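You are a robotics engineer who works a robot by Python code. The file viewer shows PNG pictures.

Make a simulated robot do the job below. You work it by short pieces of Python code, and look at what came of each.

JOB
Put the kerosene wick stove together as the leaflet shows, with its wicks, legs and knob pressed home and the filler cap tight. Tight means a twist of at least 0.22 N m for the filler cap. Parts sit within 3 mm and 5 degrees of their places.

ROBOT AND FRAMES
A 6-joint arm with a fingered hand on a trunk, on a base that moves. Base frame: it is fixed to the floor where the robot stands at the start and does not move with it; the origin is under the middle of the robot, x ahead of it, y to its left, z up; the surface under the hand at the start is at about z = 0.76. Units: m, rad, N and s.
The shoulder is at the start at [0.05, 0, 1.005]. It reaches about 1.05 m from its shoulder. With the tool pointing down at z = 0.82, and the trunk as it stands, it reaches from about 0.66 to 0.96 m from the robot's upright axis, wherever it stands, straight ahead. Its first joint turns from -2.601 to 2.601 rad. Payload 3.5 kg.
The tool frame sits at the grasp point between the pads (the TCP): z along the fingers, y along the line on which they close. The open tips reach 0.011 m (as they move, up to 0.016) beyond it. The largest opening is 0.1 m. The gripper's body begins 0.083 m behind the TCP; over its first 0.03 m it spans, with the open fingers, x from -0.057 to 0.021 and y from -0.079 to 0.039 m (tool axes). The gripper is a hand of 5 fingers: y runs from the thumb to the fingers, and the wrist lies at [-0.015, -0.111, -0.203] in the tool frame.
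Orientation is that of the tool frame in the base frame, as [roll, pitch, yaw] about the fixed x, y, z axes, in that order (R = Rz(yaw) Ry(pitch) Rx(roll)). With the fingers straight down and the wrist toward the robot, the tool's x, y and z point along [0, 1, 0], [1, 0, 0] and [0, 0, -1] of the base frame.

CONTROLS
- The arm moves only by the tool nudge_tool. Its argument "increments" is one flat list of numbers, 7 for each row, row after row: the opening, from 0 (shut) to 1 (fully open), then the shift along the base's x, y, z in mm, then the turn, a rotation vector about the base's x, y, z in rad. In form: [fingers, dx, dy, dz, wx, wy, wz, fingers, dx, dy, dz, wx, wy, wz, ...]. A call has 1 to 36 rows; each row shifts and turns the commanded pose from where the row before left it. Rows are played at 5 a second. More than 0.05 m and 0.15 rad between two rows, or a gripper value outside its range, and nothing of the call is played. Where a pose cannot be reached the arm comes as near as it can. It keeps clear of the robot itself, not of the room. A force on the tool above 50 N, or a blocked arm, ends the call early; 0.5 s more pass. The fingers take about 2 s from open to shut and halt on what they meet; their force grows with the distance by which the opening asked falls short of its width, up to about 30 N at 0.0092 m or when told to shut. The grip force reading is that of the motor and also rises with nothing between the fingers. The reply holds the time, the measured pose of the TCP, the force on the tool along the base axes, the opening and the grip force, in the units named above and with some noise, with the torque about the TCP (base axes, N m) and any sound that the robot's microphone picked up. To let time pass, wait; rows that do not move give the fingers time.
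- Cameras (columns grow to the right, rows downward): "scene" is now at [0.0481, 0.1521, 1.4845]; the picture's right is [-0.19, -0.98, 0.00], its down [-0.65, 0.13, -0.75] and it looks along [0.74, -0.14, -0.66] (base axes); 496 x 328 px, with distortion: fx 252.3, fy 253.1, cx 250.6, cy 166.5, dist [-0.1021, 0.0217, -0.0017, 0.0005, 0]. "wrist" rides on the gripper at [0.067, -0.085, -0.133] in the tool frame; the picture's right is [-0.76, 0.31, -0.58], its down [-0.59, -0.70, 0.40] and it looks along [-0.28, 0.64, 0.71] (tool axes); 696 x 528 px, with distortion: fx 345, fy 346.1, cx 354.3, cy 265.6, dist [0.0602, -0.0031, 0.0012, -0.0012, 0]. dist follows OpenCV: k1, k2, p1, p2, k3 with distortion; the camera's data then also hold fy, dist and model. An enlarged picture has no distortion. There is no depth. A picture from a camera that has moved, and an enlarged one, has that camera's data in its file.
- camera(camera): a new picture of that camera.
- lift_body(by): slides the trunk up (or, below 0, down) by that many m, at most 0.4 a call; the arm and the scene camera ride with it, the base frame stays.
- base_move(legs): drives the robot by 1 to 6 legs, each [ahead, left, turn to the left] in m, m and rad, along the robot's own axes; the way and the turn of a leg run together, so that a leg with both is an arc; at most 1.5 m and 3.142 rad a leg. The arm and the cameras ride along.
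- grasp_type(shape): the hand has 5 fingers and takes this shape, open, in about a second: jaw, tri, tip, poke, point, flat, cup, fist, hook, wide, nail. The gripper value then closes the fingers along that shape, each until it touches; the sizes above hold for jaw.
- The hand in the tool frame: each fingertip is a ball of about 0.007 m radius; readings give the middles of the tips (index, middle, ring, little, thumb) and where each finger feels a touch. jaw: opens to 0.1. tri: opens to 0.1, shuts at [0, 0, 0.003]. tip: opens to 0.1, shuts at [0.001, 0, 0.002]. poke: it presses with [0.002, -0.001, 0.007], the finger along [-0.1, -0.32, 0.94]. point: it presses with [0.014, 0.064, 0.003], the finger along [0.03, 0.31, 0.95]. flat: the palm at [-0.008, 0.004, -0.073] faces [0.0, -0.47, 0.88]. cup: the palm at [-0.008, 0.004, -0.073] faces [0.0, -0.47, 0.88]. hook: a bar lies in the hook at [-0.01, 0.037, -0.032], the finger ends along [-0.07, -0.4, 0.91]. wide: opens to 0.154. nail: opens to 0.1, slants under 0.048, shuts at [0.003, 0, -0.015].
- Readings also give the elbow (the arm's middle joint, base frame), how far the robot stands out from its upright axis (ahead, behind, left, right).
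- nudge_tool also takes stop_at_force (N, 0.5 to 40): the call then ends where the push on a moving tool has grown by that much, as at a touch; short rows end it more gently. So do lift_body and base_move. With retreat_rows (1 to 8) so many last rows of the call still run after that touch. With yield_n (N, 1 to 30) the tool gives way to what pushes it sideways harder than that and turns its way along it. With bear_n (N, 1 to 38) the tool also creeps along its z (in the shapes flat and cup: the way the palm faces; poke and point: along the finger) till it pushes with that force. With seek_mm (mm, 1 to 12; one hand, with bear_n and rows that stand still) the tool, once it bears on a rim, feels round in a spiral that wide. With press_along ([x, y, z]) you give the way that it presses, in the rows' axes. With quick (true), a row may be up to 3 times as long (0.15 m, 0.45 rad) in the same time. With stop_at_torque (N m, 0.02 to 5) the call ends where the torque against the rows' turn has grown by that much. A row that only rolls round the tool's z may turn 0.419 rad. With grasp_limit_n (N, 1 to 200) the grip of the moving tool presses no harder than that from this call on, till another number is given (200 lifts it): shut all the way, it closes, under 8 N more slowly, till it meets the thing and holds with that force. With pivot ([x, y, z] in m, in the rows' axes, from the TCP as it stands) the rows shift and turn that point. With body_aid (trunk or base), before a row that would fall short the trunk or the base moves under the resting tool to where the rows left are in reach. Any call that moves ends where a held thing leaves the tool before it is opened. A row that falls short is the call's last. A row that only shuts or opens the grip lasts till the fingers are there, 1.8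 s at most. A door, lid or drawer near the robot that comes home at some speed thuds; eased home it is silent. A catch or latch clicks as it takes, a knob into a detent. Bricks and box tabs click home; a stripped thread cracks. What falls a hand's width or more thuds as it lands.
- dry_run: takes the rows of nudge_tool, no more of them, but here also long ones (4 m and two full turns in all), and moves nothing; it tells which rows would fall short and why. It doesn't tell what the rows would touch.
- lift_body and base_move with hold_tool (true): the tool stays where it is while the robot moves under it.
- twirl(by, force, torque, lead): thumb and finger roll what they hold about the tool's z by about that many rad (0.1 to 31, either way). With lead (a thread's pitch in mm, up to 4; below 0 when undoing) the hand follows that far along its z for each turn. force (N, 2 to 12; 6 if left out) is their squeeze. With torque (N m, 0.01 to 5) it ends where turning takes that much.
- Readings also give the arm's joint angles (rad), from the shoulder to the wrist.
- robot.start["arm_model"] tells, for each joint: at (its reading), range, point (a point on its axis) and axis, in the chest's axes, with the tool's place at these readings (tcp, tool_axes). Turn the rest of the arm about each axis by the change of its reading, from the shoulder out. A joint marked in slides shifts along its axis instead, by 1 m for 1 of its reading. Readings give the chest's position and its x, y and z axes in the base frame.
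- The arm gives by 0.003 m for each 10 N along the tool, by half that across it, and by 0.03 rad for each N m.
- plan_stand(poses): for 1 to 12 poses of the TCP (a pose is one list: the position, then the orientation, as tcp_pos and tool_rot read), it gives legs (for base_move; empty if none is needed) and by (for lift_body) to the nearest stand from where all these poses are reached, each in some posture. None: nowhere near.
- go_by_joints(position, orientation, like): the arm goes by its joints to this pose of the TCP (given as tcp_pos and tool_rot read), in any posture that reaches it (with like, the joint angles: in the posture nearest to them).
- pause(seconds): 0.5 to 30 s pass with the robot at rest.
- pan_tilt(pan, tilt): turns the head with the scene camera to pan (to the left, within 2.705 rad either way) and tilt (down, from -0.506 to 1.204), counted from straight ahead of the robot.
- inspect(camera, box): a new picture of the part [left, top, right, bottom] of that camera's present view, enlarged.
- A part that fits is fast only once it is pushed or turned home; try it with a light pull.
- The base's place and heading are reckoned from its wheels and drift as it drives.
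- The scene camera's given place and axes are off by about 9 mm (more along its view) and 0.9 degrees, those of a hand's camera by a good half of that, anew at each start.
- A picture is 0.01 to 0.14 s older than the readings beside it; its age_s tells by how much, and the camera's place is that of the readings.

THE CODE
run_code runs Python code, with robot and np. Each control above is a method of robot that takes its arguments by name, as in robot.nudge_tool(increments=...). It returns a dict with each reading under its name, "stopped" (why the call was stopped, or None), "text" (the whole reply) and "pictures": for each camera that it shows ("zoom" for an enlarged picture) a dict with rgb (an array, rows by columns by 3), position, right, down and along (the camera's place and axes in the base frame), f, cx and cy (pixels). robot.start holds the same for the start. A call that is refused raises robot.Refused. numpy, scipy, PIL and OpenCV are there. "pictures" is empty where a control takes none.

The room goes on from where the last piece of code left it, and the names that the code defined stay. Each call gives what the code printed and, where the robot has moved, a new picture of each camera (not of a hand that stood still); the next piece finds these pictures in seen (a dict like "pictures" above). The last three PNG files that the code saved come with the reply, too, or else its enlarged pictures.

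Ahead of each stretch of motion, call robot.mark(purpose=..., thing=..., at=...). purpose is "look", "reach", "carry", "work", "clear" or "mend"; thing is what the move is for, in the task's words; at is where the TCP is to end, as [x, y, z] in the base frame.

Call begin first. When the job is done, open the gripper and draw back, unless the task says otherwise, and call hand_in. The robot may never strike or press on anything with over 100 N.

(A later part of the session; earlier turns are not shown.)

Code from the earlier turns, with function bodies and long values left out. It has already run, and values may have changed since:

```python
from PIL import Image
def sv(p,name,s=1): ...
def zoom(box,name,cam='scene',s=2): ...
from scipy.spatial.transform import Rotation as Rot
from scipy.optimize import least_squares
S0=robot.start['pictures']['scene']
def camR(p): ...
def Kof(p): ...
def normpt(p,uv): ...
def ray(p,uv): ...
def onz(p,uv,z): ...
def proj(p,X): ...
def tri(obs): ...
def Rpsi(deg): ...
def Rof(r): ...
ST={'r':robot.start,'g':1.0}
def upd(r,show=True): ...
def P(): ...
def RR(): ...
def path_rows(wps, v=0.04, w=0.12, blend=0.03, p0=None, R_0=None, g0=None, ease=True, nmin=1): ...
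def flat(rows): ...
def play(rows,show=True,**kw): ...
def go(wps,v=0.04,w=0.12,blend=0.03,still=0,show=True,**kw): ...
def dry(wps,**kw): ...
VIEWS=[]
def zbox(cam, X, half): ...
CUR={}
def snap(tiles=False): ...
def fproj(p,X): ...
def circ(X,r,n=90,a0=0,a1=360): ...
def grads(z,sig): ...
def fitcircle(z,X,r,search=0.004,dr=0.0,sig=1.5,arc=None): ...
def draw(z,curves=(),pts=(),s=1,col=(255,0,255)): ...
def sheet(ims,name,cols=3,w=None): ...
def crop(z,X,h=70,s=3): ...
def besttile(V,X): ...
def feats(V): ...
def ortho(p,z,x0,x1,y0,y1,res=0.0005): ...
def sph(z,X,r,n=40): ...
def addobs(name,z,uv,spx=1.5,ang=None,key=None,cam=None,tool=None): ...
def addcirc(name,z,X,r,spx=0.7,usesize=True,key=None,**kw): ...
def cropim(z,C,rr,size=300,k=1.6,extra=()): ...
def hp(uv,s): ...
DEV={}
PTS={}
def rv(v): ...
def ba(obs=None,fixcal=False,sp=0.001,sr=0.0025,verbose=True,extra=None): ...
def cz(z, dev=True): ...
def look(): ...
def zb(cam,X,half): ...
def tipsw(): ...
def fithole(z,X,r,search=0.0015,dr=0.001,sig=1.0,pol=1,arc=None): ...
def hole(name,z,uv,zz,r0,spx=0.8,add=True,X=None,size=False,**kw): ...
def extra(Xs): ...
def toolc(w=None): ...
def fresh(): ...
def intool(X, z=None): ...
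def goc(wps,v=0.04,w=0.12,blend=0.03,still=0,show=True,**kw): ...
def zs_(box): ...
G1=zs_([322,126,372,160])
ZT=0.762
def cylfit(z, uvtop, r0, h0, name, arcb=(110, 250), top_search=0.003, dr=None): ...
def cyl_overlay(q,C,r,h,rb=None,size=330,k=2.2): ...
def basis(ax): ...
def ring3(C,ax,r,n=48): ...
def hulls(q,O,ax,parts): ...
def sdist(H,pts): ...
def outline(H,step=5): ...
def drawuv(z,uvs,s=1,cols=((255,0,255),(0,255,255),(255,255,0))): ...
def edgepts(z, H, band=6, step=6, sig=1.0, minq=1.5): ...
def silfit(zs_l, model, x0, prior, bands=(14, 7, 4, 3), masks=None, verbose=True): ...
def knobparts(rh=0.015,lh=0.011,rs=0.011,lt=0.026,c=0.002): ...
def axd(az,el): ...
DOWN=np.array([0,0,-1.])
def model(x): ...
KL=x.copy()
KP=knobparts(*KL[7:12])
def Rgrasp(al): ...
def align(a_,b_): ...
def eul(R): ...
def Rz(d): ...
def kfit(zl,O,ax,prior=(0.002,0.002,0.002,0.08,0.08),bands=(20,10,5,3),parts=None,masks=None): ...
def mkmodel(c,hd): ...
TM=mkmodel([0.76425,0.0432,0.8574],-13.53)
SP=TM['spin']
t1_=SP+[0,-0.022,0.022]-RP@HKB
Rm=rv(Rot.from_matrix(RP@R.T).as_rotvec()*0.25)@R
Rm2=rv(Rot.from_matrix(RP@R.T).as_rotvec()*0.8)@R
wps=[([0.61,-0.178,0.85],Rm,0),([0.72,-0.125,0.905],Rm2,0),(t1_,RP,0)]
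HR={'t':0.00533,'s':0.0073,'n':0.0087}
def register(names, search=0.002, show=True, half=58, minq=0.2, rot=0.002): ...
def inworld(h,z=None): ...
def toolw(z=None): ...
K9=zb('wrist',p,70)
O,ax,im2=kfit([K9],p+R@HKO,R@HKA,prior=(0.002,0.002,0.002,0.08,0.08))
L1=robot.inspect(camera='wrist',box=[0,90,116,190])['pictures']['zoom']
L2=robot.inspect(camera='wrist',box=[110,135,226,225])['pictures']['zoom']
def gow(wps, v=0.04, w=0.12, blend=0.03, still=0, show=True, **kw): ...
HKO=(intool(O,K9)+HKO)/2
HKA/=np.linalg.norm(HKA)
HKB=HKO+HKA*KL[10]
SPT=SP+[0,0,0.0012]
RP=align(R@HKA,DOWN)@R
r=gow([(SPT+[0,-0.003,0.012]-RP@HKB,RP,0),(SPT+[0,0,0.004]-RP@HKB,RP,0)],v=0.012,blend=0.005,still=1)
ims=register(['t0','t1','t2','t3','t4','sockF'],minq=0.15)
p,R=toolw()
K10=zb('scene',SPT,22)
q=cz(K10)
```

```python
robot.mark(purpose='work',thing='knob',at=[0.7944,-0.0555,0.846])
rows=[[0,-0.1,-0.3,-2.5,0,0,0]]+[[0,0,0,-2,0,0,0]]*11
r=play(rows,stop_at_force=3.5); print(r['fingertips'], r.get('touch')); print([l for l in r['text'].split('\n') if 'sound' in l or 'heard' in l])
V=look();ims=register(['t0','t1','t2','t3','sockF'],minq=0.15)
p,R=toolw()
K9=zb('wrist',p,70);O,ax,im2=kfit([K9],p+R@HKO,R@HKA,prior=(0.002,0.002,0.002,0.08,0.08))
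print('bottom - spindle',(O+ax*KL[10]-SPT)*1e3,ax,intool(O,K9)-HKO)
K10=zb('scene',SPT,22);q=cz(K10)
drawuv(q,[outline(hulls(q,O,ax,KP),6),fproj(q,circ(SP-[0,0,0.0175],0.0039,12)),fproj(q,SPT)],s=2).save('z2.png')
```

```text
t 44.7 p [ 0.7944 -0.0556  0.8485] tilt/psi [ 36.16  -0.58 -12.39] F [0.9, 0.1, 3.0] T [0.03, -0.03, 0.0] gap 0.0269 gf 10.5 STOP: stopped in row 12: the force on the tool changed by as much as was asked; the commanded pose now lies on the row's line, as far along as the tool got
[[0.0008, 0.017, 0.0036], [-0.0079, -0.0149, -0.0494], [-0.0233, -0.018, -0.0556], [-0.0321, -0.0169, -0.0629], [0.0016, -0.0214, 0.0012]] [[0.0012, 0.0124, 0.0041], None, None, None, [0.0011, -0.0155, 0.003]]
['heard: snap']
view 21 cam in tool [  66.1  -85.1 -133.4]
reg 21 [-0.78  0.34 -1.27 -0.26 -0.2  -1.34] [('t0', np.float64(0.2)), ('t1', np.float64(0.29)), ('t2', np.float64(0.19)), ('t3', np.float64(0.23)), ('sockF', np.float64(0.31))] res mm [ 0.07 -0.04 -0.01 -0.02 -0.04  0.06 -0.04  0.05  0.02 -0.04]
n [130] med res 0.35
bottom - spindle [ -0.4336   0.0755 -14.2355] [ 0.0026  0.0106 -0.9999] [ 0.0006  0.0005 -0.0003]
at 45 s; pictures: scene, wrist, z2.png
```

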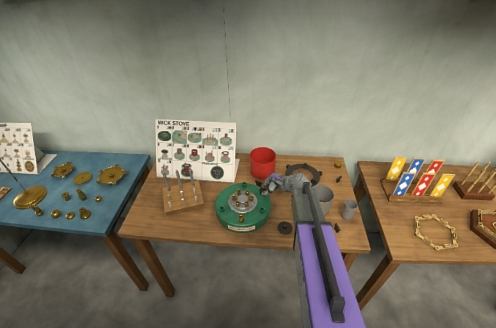

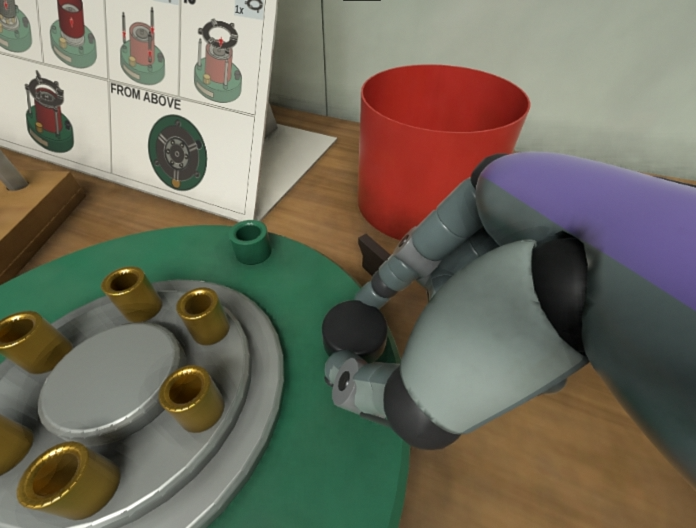

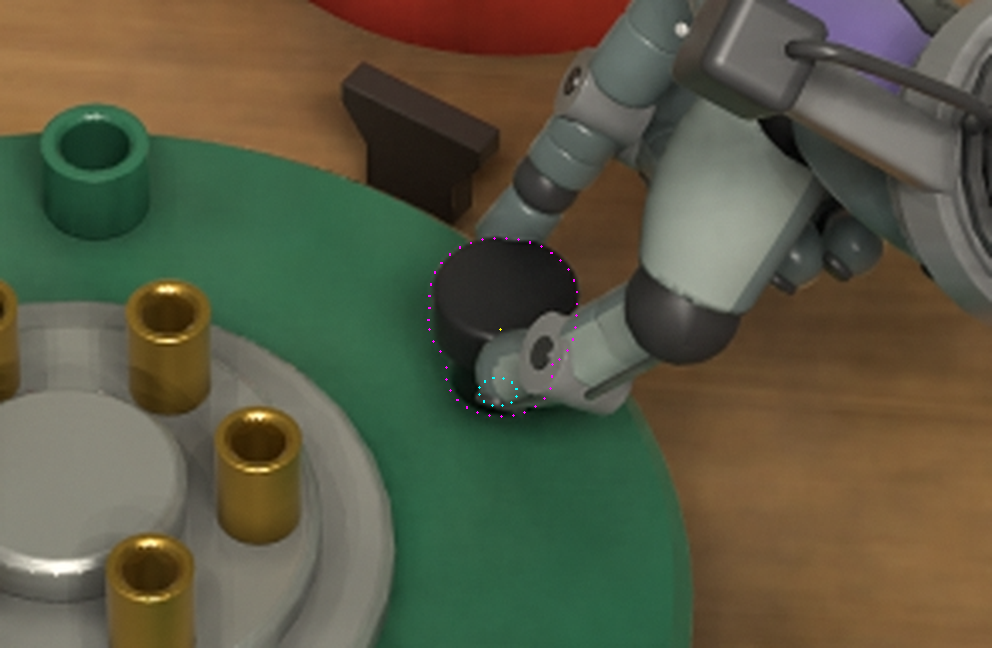

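```python
def heard(r): return [l for l in r['text'].split('\n') if 'heard' in l]
def kstate():
    V=look();register(['t0','t1','t2','t3','sockF'],minq=0.15,show=False);p,R=toolw()
    z=zb('wrist',p,70);O,ax,im2=kfit([z],p+R@HKO,R@HKA,prior=(0.002,0.002,0.002,0.08,0.08))
    print('bottom - spindle',(O+ax*KL[10]-SPT)*1e3,ax,'slip',(intool(O,z)-HKO)*1e3,'tool z',p[2])
r=play([[0,0,0,-1,0,0,0]]*4,stop_at_force=5);print(heard(r),r.get('mean force'));kstate()
```

```text
t 46.2 p [ 0.7944 -0.056   0.8486] tilt/psi [ 36.21  -0.63 -12.31] F [-0.5, -0.6, 3.1] T [0.03, 0.03, -0.02] gap 0.0248 gf 9.8 STOP: stopped in row 4: the force on the tool changed by as much as was asked; the commanded pose now lies on the row's line, as far along as the tool got
[] None
view 22 cam in tool [  66.4  -84.9 -133.4]
n [133] med res 0.39
bottom - spindle [ -0.5479  -0.2664 -14.2666] [-0.0053 -0.0067 -1.    ] slip [0.8693 0.4207 0.1088] tool z 0.8479796109603945
at 46 s; pictures: scene, wrist, 302_zoom.png, 303_zoom.png, 304_zoom.png
```

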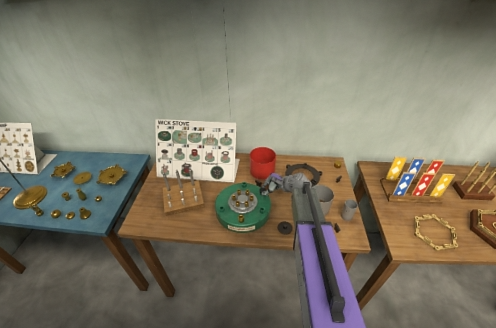

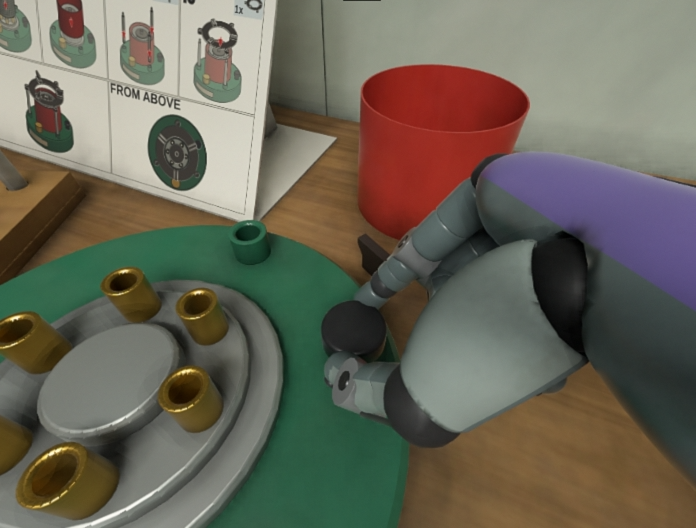

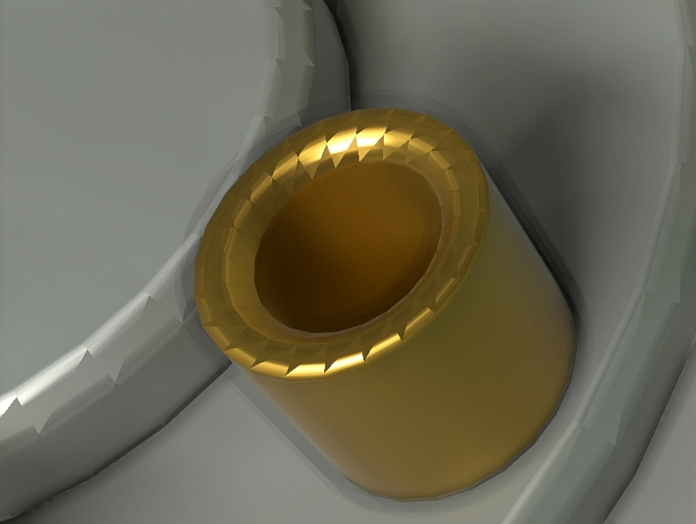

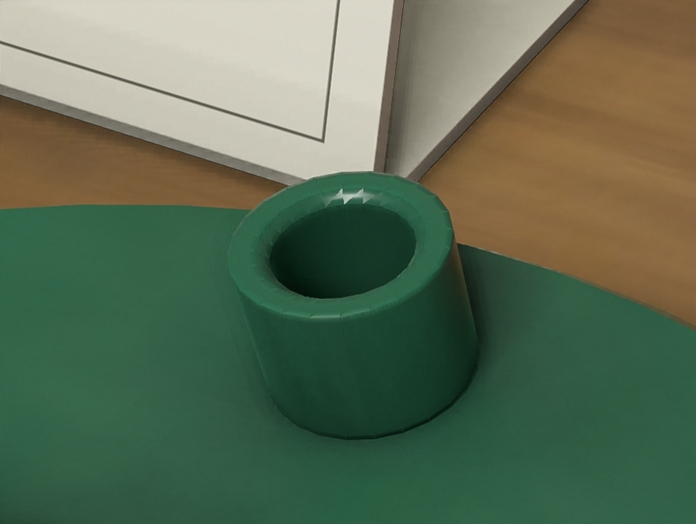

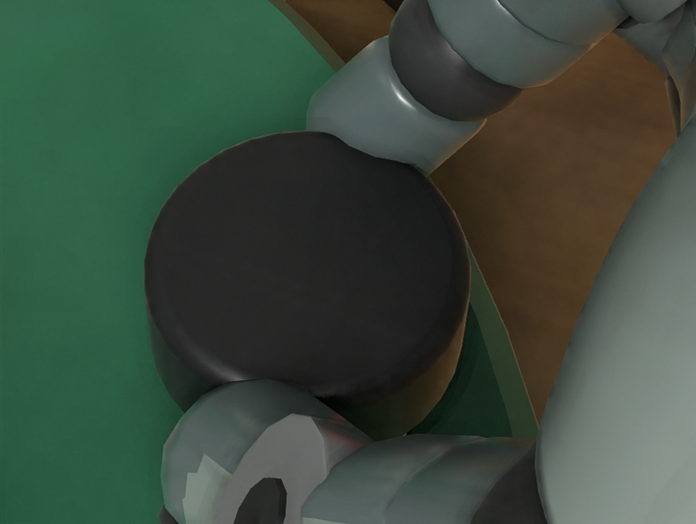

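```python
r=play([[0,0,0,0.8,0,0,0]]*3+[[0,0,0,0,0,0,0]]*2);print(heard(r),r.get('mean force'));kstate();sv(CUR['scene'],'z1.png')
```

```text
t 47.2 p [ 0.7933 -0.0548  0.8497] tilt/psi [ 36.1   -0.44 -12.34] F [0.8, -0.7, 0.6] T [0.02, 0.02, -0.02] gap 0.0241 gf 10.2 STOP: None
[] [0.4, -0.57, 0.81]
view 23 cam in tool [  65.1  -83.9 -133. ]
n [134] med res 0.44
bottom - spindle [ -0.2128  -0.0918 -14.4797] [ 0.0109 -0.0019 -0.9999] slip [0.3059 0.7776 0.4233] tool z 0.8483477402536876
at 47 s; pictures: scene, wrist, z1.png
```

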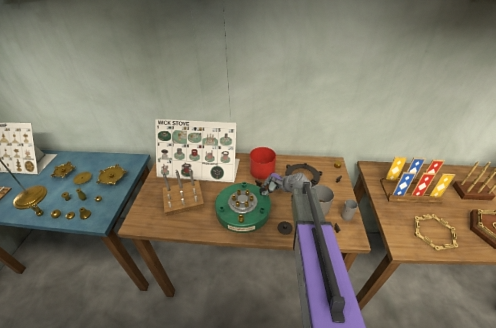

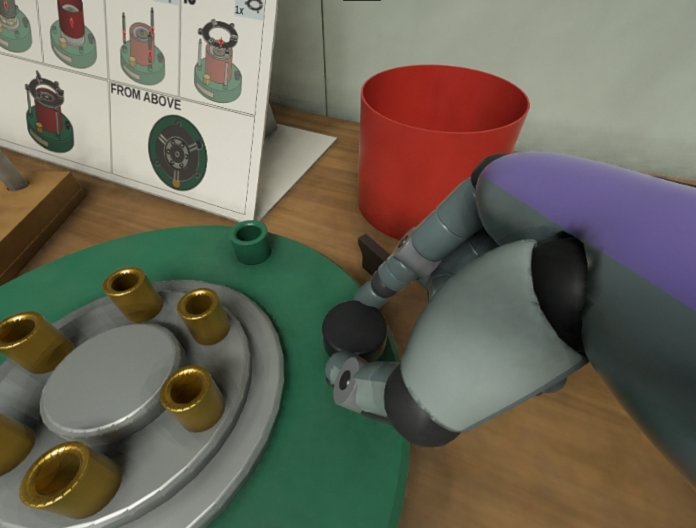

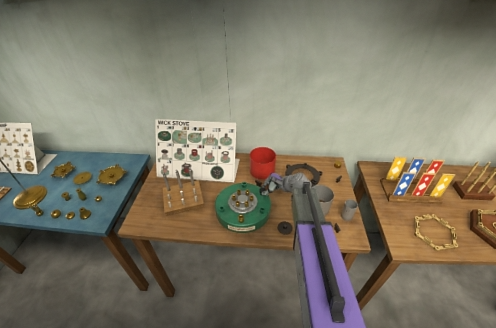

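```python
r=play([[0,0,0,1.0,0,0,0]]*3+[[0,0,0,0,0,0,0]]*2);print(heard(r),r.get('mean force'));kstate();sv(CUR['scene'],'z1.png',0.3)
```

```text
t 48.4 p [ 0.7942 -0.0548  0.8506] tilt/psi [ 36.1   -0.44 -12.34] F [0.0, -1.1, -6.1] T [-0.03, 0.01, -0.01] gap 0.0235 gf 10.2 STOP: None
[] [-0.29, -0.12, -5.19]
view 24 cam in tool [  65.9  -85.  -133.2]
n [130] med res 0.46
bottom - spindle [  0.3557  -0.1192 -14.5869] [ 0.0407 -0.0024 -0.9992] slip [-1.0046  0.2763  1.667 ] tool z 0.8499988862162329
at 48 s; pictures: scene, wrist, z1.png
```

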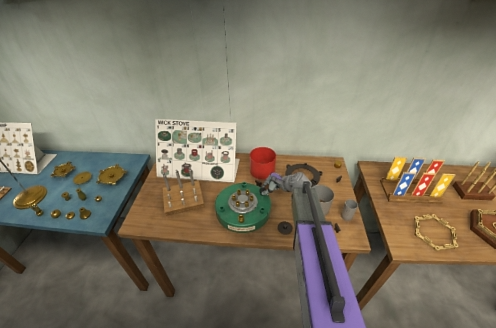

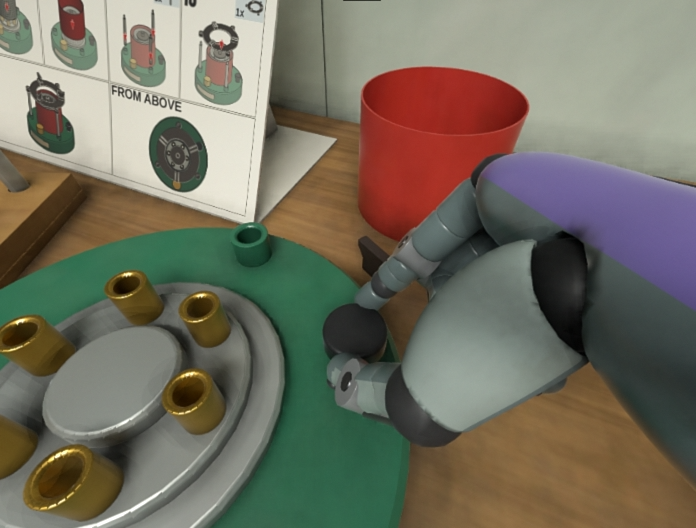

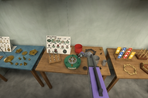

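```python
robot.mark(purpose='clear',thing='knob',at=[0.83,-0.2,0.93])
r=play([[0.42,0,0,0,0,0,0]])
p,R=fresh()
r=goc([(p+[0,-0.015,0.035],R,0.5),([0.84,-0.2,0.935],-5,0.6)])
V=look();q=cz(CUR['scene'])
z=zb('scene',SP+[0,0,0.0],30);sv(z,'z1.png',1.5)
z=zs_([300,215,480,328]);sv(z,'z2.png',1.5);LEGZ=z
```

```text
t 51.0 p [ 0.794  -0.0544  0.8506] tilt/psi [ 36.1   -0.54 -12.3 ] F [0.2, 0.9, 0.7] T [-0.02, -0.02, -0.02] gap 0.0435 gf 0.1 STOP: None
t 53.1 p [ 0.8392 -0.202   0.9368] tilt/psi [ 0.11  0.21 -4.8 ] F [0.7, -0.3, 0.4] T [-0.02, 0.01, 0.01] gap 0.0606 gf 0.0 STOP: None
   cam-based [ 0.8403 -0.2003  0.9373] [ 0.08  0.21 -4.64] err mm [ 0.3 -0.3  2.3]
view 25 cam in tool [  67.1  -84.3 -133.5]
at 53 s; pictures: scene, wrist, z1.png, z2.png
```

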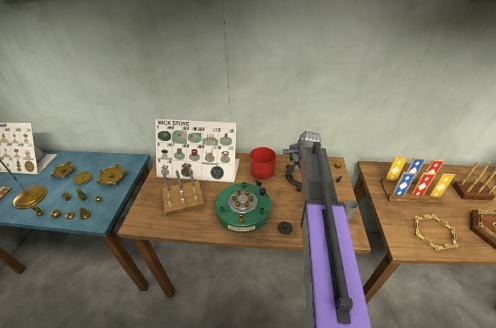

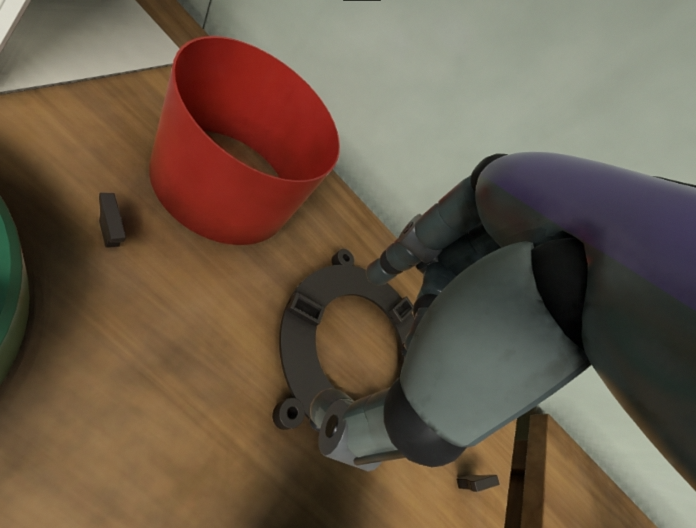

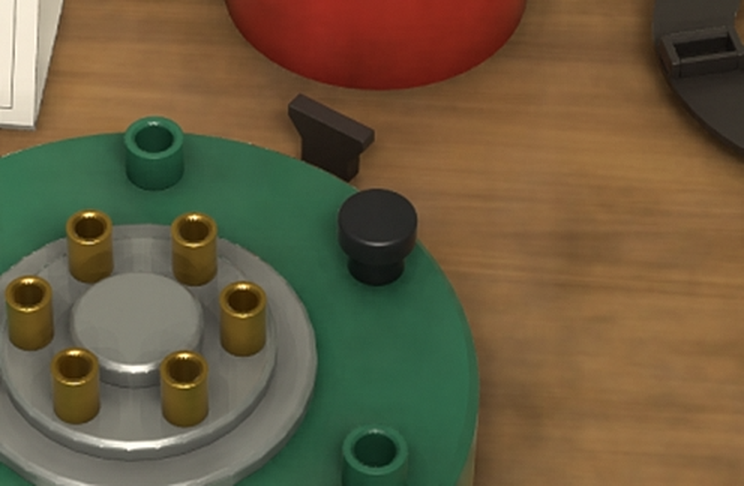

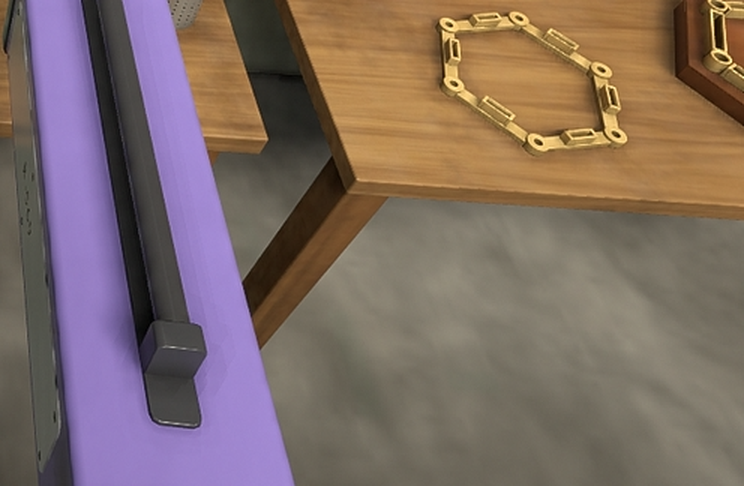

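```python
q=cz(LEGZ)
for zz in (0.76,0.8,0.84): print(zz,'neighbour corner',onz(q,hp((356,181),1.5),zz),onz(cz(S0),(411,234),zz))
print('own corner',onz(q,hp((268,138),1.5),ZT), 'front edge',onz(cz(CUR['scene']),(117,234),ZT))
print('nb leg foot',onz(cz(S0),(372,296),0.0),'own leg',onz(cz(VIEWS[7]['scene']),(333,301),0))
z=robot.inspect(camera='wrist',box=[250,230,430,450])['pictures']['zoom'];z['cam']='wrist';z['pose']=25;RING1=z
z=robot.inspect(camera='wrist',box=[140,25,350,255])['pictures']['zoom'];z['cam']='wrist';z['pose']=25;DRUM1=z
z=robot.inspect(camera='wrist',box=[55,175,171,263])['pictures']['zoom'];z['cam']='wrist';z['pose']=25;SUP1=z
z=robot.inspect(camera='wrist',box=[420,440,536,528])['pictures']['zoom'];z['cam']='wrist';z['pose']=25;SUP2=z
sheet([Image.fromarray(i['rgb']) for i in (RING1,SUP1,SUP2)],'z1.png',3,w=520)
```

```text
0.76 neighbour corner [ 0.3965 -0.4971  0.76  ] [ 0.3962 -0.4913  0.76  ]
0.8 neighbour corner [ 0.3809 -0.4688  0.8   ] [ 0.3768 -0.4564  0.8   ]
0.84 neighbour corner [ 0.3654 -0.4406  0.84  ] [ 0.3574 -0.4214  0.84  ]
own corner [ 0.459  -0.4322  0.762 ] front edge [0.7376 0.6018 0.762 ]
nb leg foot [ 0.4424 -0.6503  0.    ] own leg [ 0.47   -0.4138  0.    ]
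at 53 s; pictures: z1.png
```

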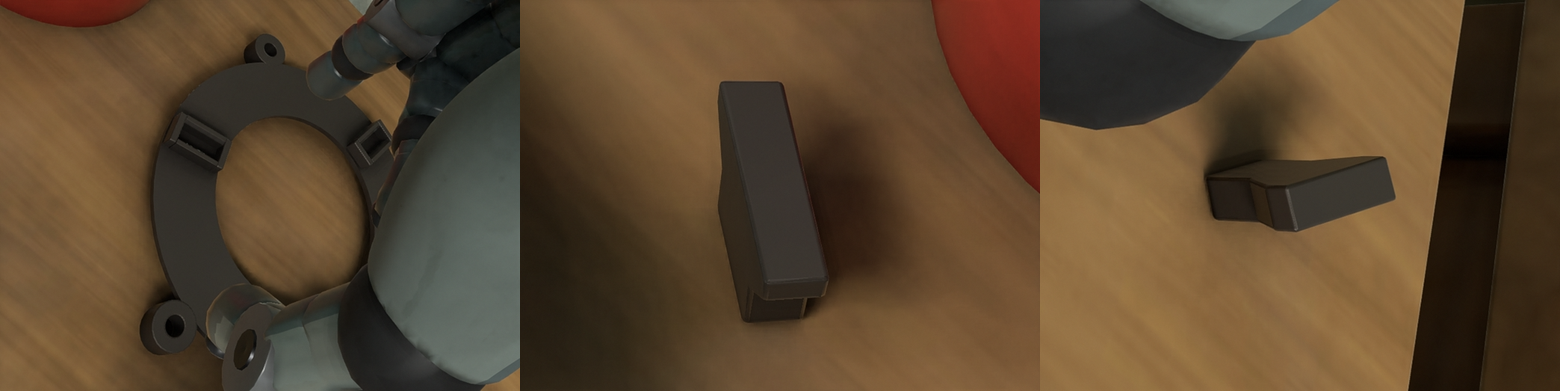

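```python
CAP=np.array([0.964,-0.5205,0.785])
robot.mark(purpose='reach',thing='filler cap',at=[0.964,-0.5205,0.779])
r=upd(robot.base_move(legs=[[0.075,-0.235,0]]));print(r['robot x, y, heading'],r['stopped'])
r=upd(robot.grasp_type(shape='tri'));ST['g']=1.0
dry([(CAP+[0,0,0.04],-15,0.6),(CAP+[0,0,-0.008],-15,0.6)])
V=look()
z=zb('scene',CAP,30);q=cz(z);draw(q,[circ(CAP,0.0185,30)],s=1.5).save('z1.png')
```

```text
t 55.2 p [ 0.9142 -0.4429  0.9355] tilt/psi [ 0.29  0.32 -5.14] F [0.2, 0.4, 0.1] T [-0.01, 0.01, 0.0] gap 0.0606 gf 0.1 STOP: None
[0.0771, -0.2368, -0.005] None
t 56.1 p [ 0.9141 -0.4429  0.9355] tilt/psi [ 0.29  0.32 -5.14] F [1.0, 0.0, 0.0] T [0.0, -0.02, 0.01] gap 0.0962 gf 0.1 STOP: None
every row is in reach
fingertips at the last pose, as now bent (base frame): [[1.019, -0.527, 0.778], [1.013, -0.543, 0.774], [0.942, -0.538, 0.819], [0.94, -0.548, 0.827], [0.909, -0.505, 0.775]]
view 26 cam in tool [  67.7  -83.5 -134.6]
at 56 s; pictures: scene, wrist, z1.png
```

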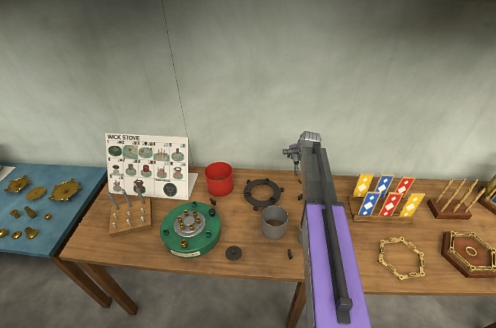

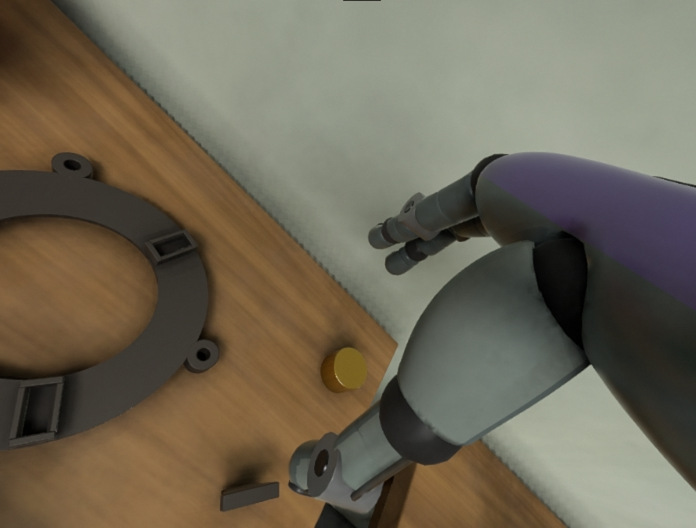

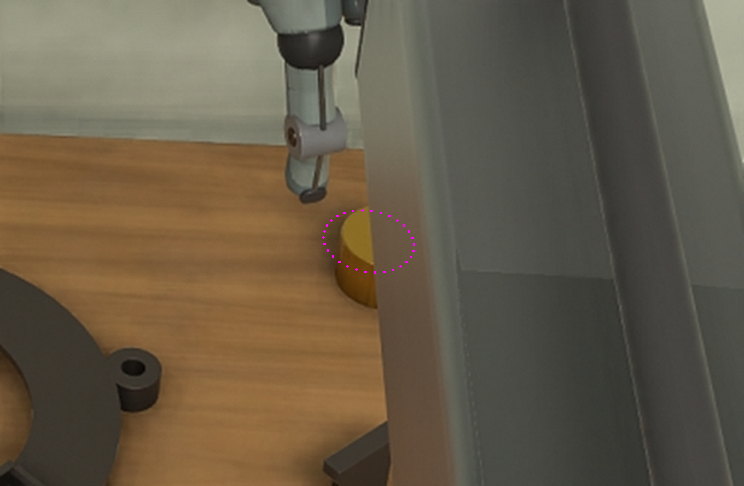

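```python
q=cz(CUR['wrist'])
print('back edge',onz(q,(397,344),ZT),onz(q,(200,160),ZT))
CP1=zb('wrist',onz(q,(349,367),0.785),58);q=cz(CP1)
def capparts(r=0.0185,h=0.023,c=0.001): return [[(0,r-c),(c,r),(h,r)]]
O0=onz(cz(CUR['wrist']),(349,367),0.785)
def md(x): return [(np.array([x[0],x[1],ZT+x[3]]),DOWN,capparts(x[2],x[3])),(np.array([x[4],x[5],ZT+x[3]]),DOWN,capparts(x[2],x[3]))]
x,ims=silfit([CP1,G1],md,[O0[0],O0[1],0.0185,0.023,CAP[0],CAP[1]],[0.004,0.004,0.001,0.002,0.004,0.004],bands=(20,10,5,3));print(x)
CAPO=np.array([x[0],x[1],ZT+x[3]]);CPP=capparts(x[2],x[3]);CAPH=x[3];CAPR=x[2]
r=goc([(CAPO+[0,0,0.03],-15,0.58)],still=1)
V=look();CP2=zb('wrist',CAPO,75)
O,ax,im2=kfit([CP2],CAPO,DOWN,prior=(0.002,0.002,0.0015,0.003,0.003),parts=CPP);print(O,ax)
sheet(ims+im2,'z1.png',3,w=520)
```

```text
back edge [ 1.0301 -0.5936  0.762 ] [ 1.0966 -0.3131  0.762 ]
n [142, 44] med res 0.31
[ 0.9662 -0.5277  0.019   0.0248  0.9641 -0.5199]
t 58.1 p [ 0.9646 -0.5292  0.8146] tilt/psi [  0.06  -0.32 -15.  ] F [-0.1, 0.1, 0.5] T [0.01, -0.02, -0.01] gap 0.0574 gf 0.1 STOP: None
   cam-based [ 0.966  -0.529   0.8154] [  0.09  -0.3  -14.96] err mm [-0.2 -1.3 -1.4]
view 27 cam in tool [  65.9  -83.7 -133.9]
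n [191] med res 0.52
[ 0.9655 -0.5283  0.7871] [ 0.0005 -0.0194 -0.9998]
at 58 s; pictures: scene, wrist, z1.png
```

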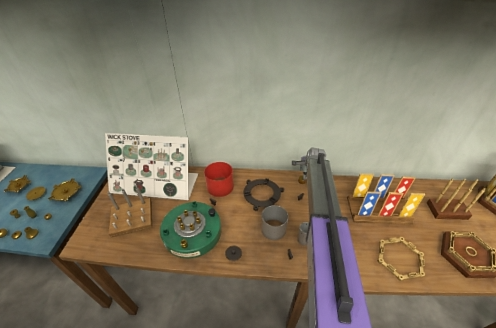

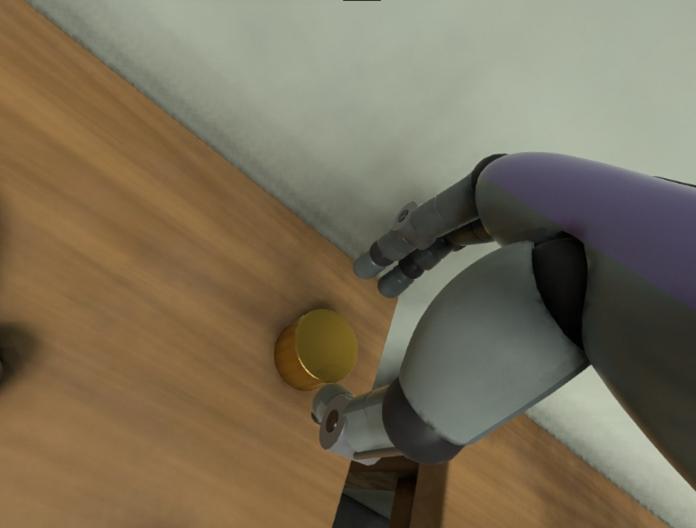

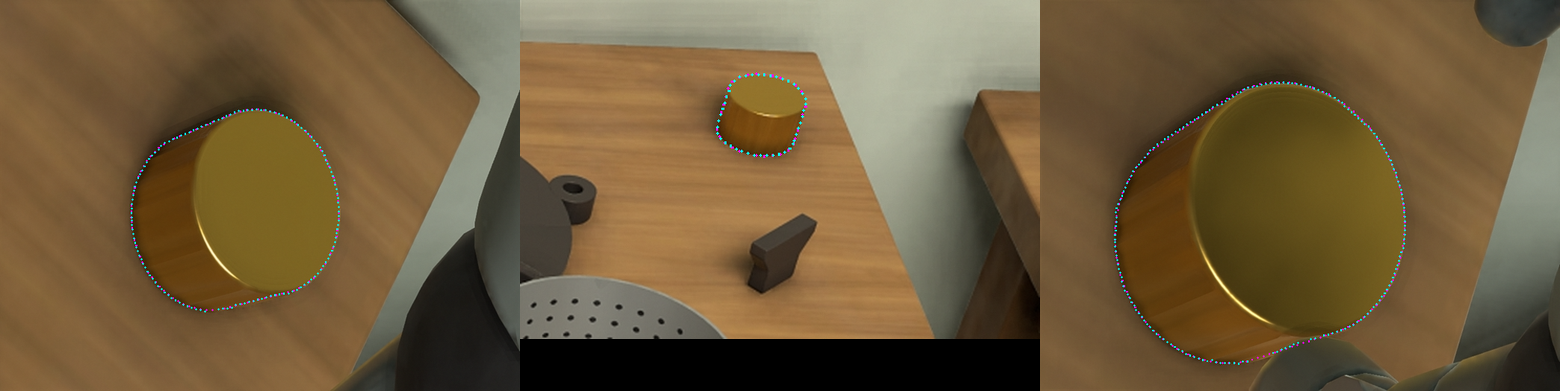

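```python
r=gow([(np.r_[O[:2],0.7795]+Rpsi(-15)@[0,0.0005,0],-15,0.52)],v=0.02)
r=play([[0,0,0,0,0,0,0]]*3,grasp_limit_n=12);print(r['fingertips'],r.get('touch'))
V=look();p,R=toolw();CP3=zb('wrist',p+[0,0,-0.003],80)
O,ax,im2=kfit([CP3],np.r_[p[:2],0.787],DOWN,prior=(0.002,0.002,0.001,0.02,0.02),parts=CPP);print(O,ax,intool(O,CP3));im2[0].save('z1.png')
```

```text
t 59.5 p [ 0.9637 -0.5287  0.7783] tilt/psi [  0.06   0.21 -14.94] F [-0.2, -0.2, 0.3] T [-0.01, -0.02, -0.02] gap 0.0524 gf 0.0 STOP: None
t 61.8 p [ 0.9638 -0.5287  0.7783] tilt/psi [  0.06   0.21 -14.94] F [0.2, -0.1, -0.4] T [-0.02, -0.01, 0.01] gap 0.0259 gf 12.1 STOP: None
[[0.0093, 0.0168, 0.0029], [-0.0082, 0.0186, 0.0033], [-0.0234, -0.0191, -0.0528], [-0.0321, -0.0171, -0.0618], [-0.0014, -0.0267, 0.0028]] [[0.0084, 0.013, 0.004], [-0.0076, 0.0151, 0.004], None, None, [-0.0005, -0.0225, 0.0031]]
view 28 cam in tool [  67.2  -81.6 -133.3]
n [122] med res 0.76
[ 0.9664 -0.5279  0.7848] [-0.0898 -0.0507 -0.9947] [-0.0002 -0.0009 -0.0063]
at 62 s; pictures: scene, wrist, z1.png
```

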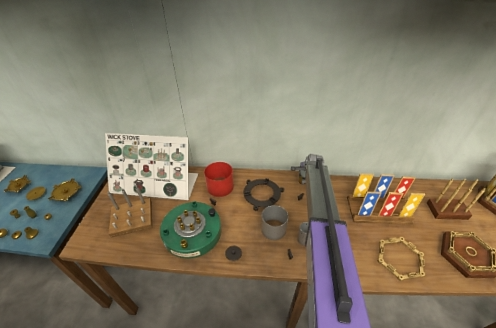

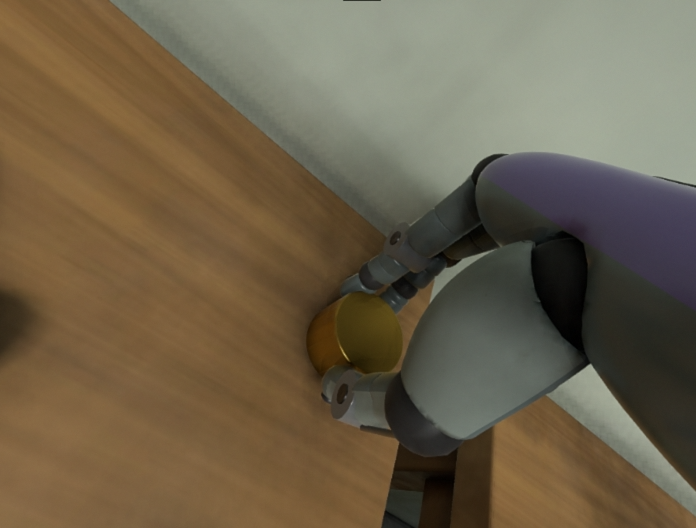

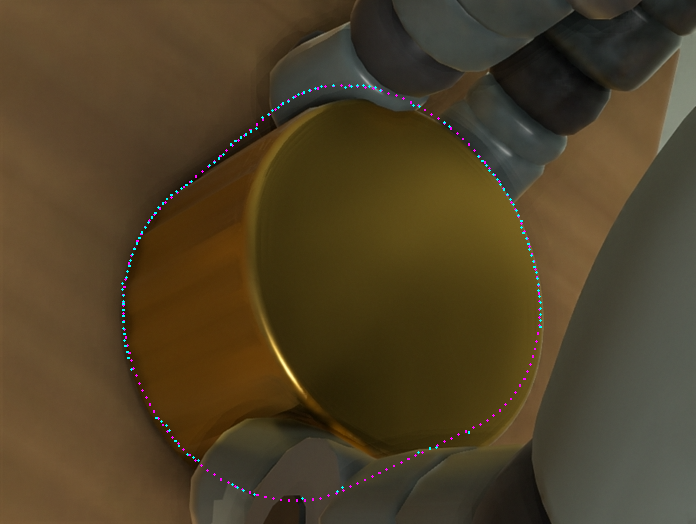

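```python
r=play([[0,0,0,3,0,0,0],[0,0,0,6,0,0,0],[0,0,0,10,0,0,0],[0,0,0,8,0,0,0]]);print(r['fingertips'],r.get('touch'))
V=look();p,R=toolw();CP3=zb('wrist',p+[0,0,-0.003],80)
def brassmask(z):
    # keep only edge points that have the part's colour just inside
    return None
O,ax,im2=kfit([CP3],p+R@[-0.0005,-0.0035,-0.0085],DOWN,prior=(0.001,0.001,0.001,0.02,0.02),parts=CPP,bands=(10,6,3));print(O,ax,intool(O,CP3),R.T@ax);im2[0].save('z1.png')
```

```text
t 63.0 p [ 0.9651 -0.5281  0.8066] tilt/psi [  0.06   0.21 -14.94] F [-0.5, 0.3, -0.1] T [0.02, -0.01, 0.03] gap 0.0259 gf 12.1 STOP: None
[[0.0093, 0.0168, 0.0029], [-0.0082, 0.0186, 0.0033], [-0.0228, -0.0206, -0.0535], [-0.032, -0.0177, -0.0629], [-0.0014, -0.0267, 0.0028]] [[0.0079, 0.0131, 0.0041], [-0.0069, 0.015, 0.0046], None, None, [-0.0013, -0.0216, 0.0037]]
view 29 cam in tool [  65.9  -84.  -132.5]
n [166] med res 0.38
[ 0.9626 -0.5283  0.8131] [ 0.0152 -0.0389 -0.9991] [-0.001  -0.0034 -0.0068] [-0.0336  0.0277  0.9991]
at 63 s; pictures: scene, wrist, z1.png
```

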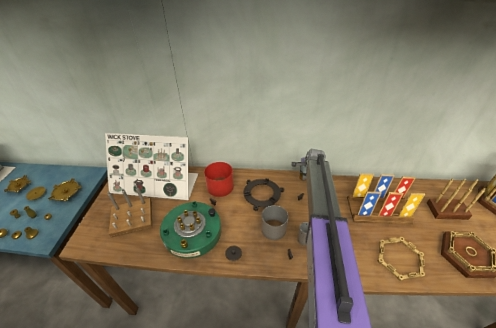

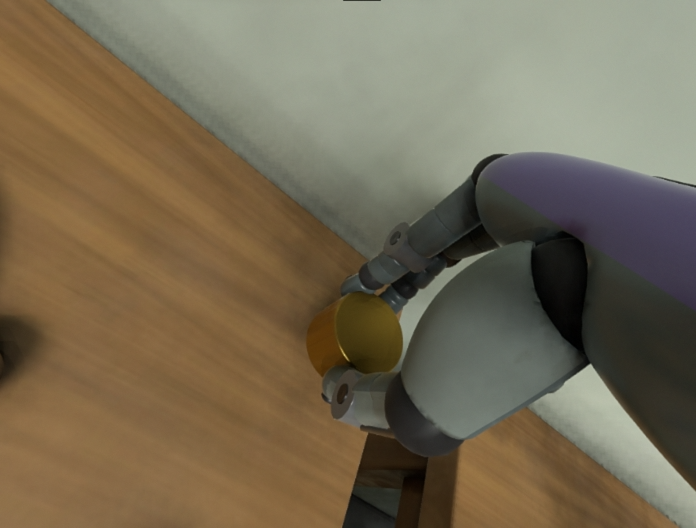

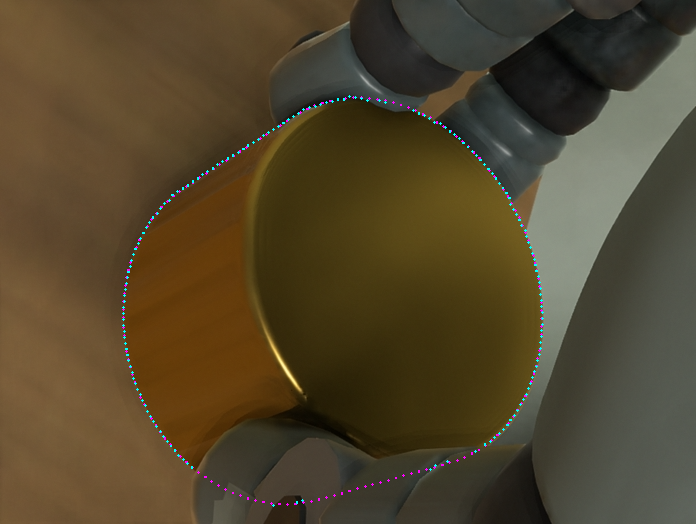

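```python
HCO=intool(O,CP3);HCA=R.T@ax
def reloc_scene(names,guess=(0,0),search=0.004,half=14):
    global TM
    A_=[];B_=[];ims=[]
    for n in names:
        X=TM[n]+[guess[0],guess[1],0];z=zb('scene',X,half);q=cz(z);C,rr,s=fithole(q,X,HR[n[0]],search=search,dr=0.0003,sig=2.0);ims.append(cropim(q,C,rr,160,2.0))
        if s>0.12: A_.append(TM[n][:2]-TM['c'][:2]);B_.append(C[:2])
    A_=np.array(A_);B_=np.array(B_)
    def f(x): c,s=np.cos(x[2]),np.sin(x[2]);return (A_@np.array([[c,s],[-s,c]])+x[:2]-B_).ravel()*1e3
    m=least_squares(f,[*TM['c'][:2],0],loss='soft_l1',f_scale=0.3)
    print('shift',(m.x[:2]-TM['c'][:2])*1e3,'turn',np.degrees(m.x[2]),'res',m.fun.round(2))
    TM=mkmodel([m.x[0],m.x[1],TM['c'][2]],TM['hd']+np.degrees(m.x[2]));return ims
TM0=TM
ims=reloc_scene(['t0','t1','t2','t3','t4','t5','sockF','sockL','sockR'],guess=(0.002,-0.007),search=0.005);sheet(ims,'z1.png',9)
N=TM['neck'];print(N)
for ps in (80,95,110,125):
    rows=path_rows([([0.8,-0.25,0.91],30,0),(N+[0,0,0.06],ps,0),(N+[0,0,0.01],ps,0)],v=0.2,w=0.5,blend=0);print(ps,robot.dry_run(increments=flat(rows))['text'].split('\n')[0])
for pe in (-60,-90,-110,-130):
    rows=path_rows([([0.8,-0.25,0.91],30,0),(N+[0,0,0.06],80,0),(N+[0,0,0.01],80,0),(N+[0,0,0.01],0,0),(N+[0,0,0.01],pe,0)],v=0.2,w=0.3,blend=0);print(pe,robot.dry_run(increments=flat(rows))['text'].split('\n')[0])
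```

```text
shift [ 2.9498 -7.7917] turn -0.29542184499192914 res [ 0.07 -0.14  0.09  0.06 -0.02  0.01 -0.06  0.04 -0.17 -0.13 -0.08 -0.09  0.2   0.23  0.13  0.01 -0.14  0.03]
[0.6708 0.0591 0.8335]
80 every row is in reach
95 every row is in reach
110 every row is in reach
125 every row is in reach
-60 every row is in reach
-90 every row is in reach
-110 every row is in reach
-130 every row is in reach
at 63 s; pictures: scene, wrist, z1.png
```

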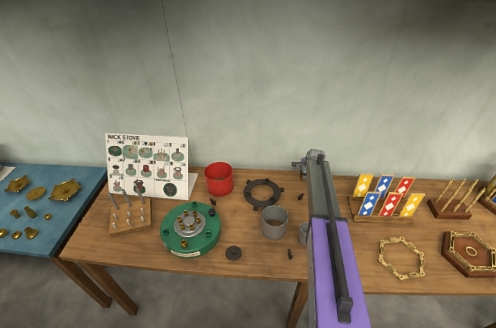

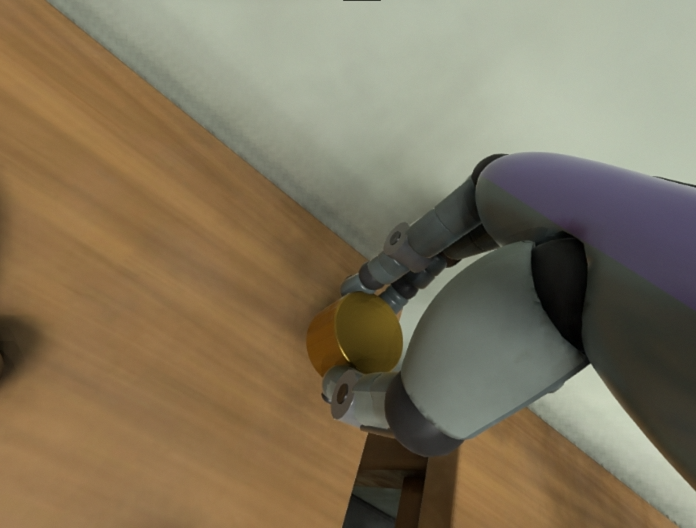

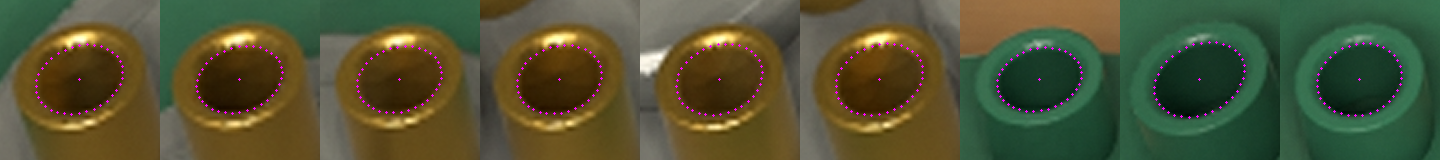

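```python
HCB=HCO+HCA*CAPH
ZS=0.8428
tgt=np.r_[N[:2],ZS+0.012]-Rpsi(118)@HCB
robot.mark(purpose='carry',thing='filler cap',at=[float(tgt[0]),float(tgt[1]),0.845])
r=goc([([0.955,-0.51,0.87],-10,0),([0.86,-0.33,0.915],25,0),([0.69,0.02,0.905],105,0),(tgt,118,0)],v=0.045,w=0.135,still=1);print(r['fingertips'],r.get('touch'))
print([l for l in r['text'].split('\n') if 'allow' in l or 'joint ang' in l])
V=look()
```

```text
t 68.2 p [0.6654 0.0622 0.8706] tilt/psi [  0.11   0.44 118.05] F [-0.1, 0.0, -0.7] T [0.0, 0.0, -0.05] gap 0.027 gf 12.0 STOP: None
   cam-based [0.6643 0.059  0.8714] [  0.01   0.34 117.99] err mm [-3.6 -1.7 -1.4]
[[0.0096, 0.018, 0.0029], [-0.0082, 0.0186, 0.0033], [-0.0228, -0.0206, -0.0535], [-0.032, -0.0177, -0.0629], [-0.0001, -0.0278, 0.0025]] [[0.0075, 0.0136, 0.0036], [-0.0074, 0.0141, 0.0048], None, None, [-0.0014, -0.0218, 0.0024]]
['joint angles: [-0.335, 1.4, 0.0, 0.168, 0.632, -1.531, -1.801]', "joints allow a turn about the tool's z of: [4.189, -1.047]"]
view 30 cam in tool [  68.3  -87.5 -133.5]
at 68 s; pictures: scene, wrist
```

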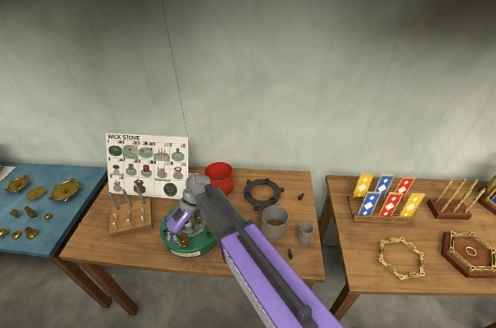

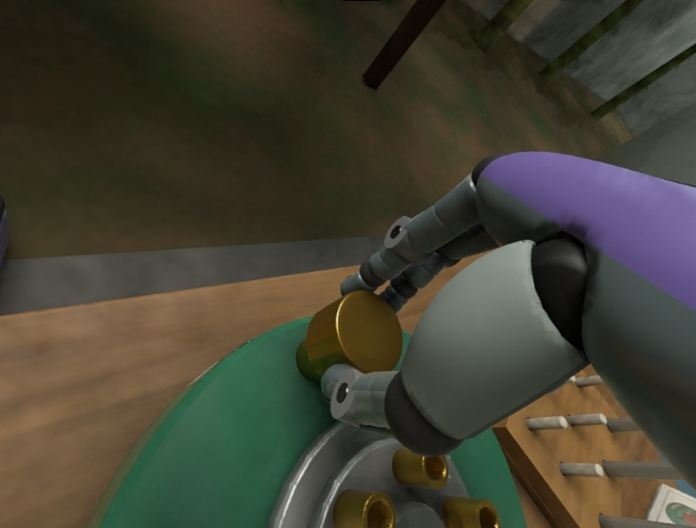

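```python
def regscene(names,half=14,search=0.002):
    # picture-plane shift of the scene camera so that the tank's bores fit the model
    ds=[]
    for n in names:
        z=zb('scene',TM[n],half);q=cz(z);C,rr,s=fithole(q,TM[n],HR[n[0]],search=search,dr=0.0003,sig=2.0)
        if s>0.12: ds.append(C-TM[n])
    return np.array(ds)
ims=register(['t4','t5','t0'],minq=0.1,search=0.003)
print(regscene(['sockR','sockL'])*1e3)
p,R=toolw()
CP4=zb('wrist',p+[0,0,-0.018],85);CS4=zb('scene',p+[0,0,-0.02],16)
O,ax,im2=kfit([CP4,CS4],p+R@HCO,R@HCA,prior=(0.001,0.001,0.001,0.03,0.03),parts=CPP,bands=(8,5,3));print(O,ax,intool(O,CP4),R.T@ax)
print('bottom-neck',(O+ax*CAPH-N)*1e3)
NP=[[(0,0.0125),(0.0143,0.0125)],[(-0.008,0.012),(0,0.012)]];NO=N+[0,0,0.0013]
q=cz(CP4);i1=drawuv(q,[outline(hulls(q,O,ax,CPP),8),outline(hulls(q,NO,DOWN,NP),8)])
q=cz(CS4);i2=drawuv(q,[outline(hulls(q,O,ax,CPP),8),outline(hulls(q,NO,DOWN,NP),8)],s=1.6)
sheet([i1,i2],'z1.png');sheet(ims,'z2.png')
```

```text
reg 30 [ 1.07 -1.97 -0.48 -0.5  -0.14 -0.59] [('t0', np.float64(0.15))] res mm [-0.01  0.02]
[[ 0.1405 -0.035   0.    ]
 [-0.1321  0.4267  0.    ]]
n [164, 63] med res 0.5
[0.6679 0.0546 0.878 ] [ 0.0007  0.0225 -0.9997] [-0.001  -0.0033 -0.0071] [-0.0115  0.026   0.9996]
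bottom-neck [-2.9411 -3.9902 19.6812]
at 68 s; pictures: z1.png, z2.png
```

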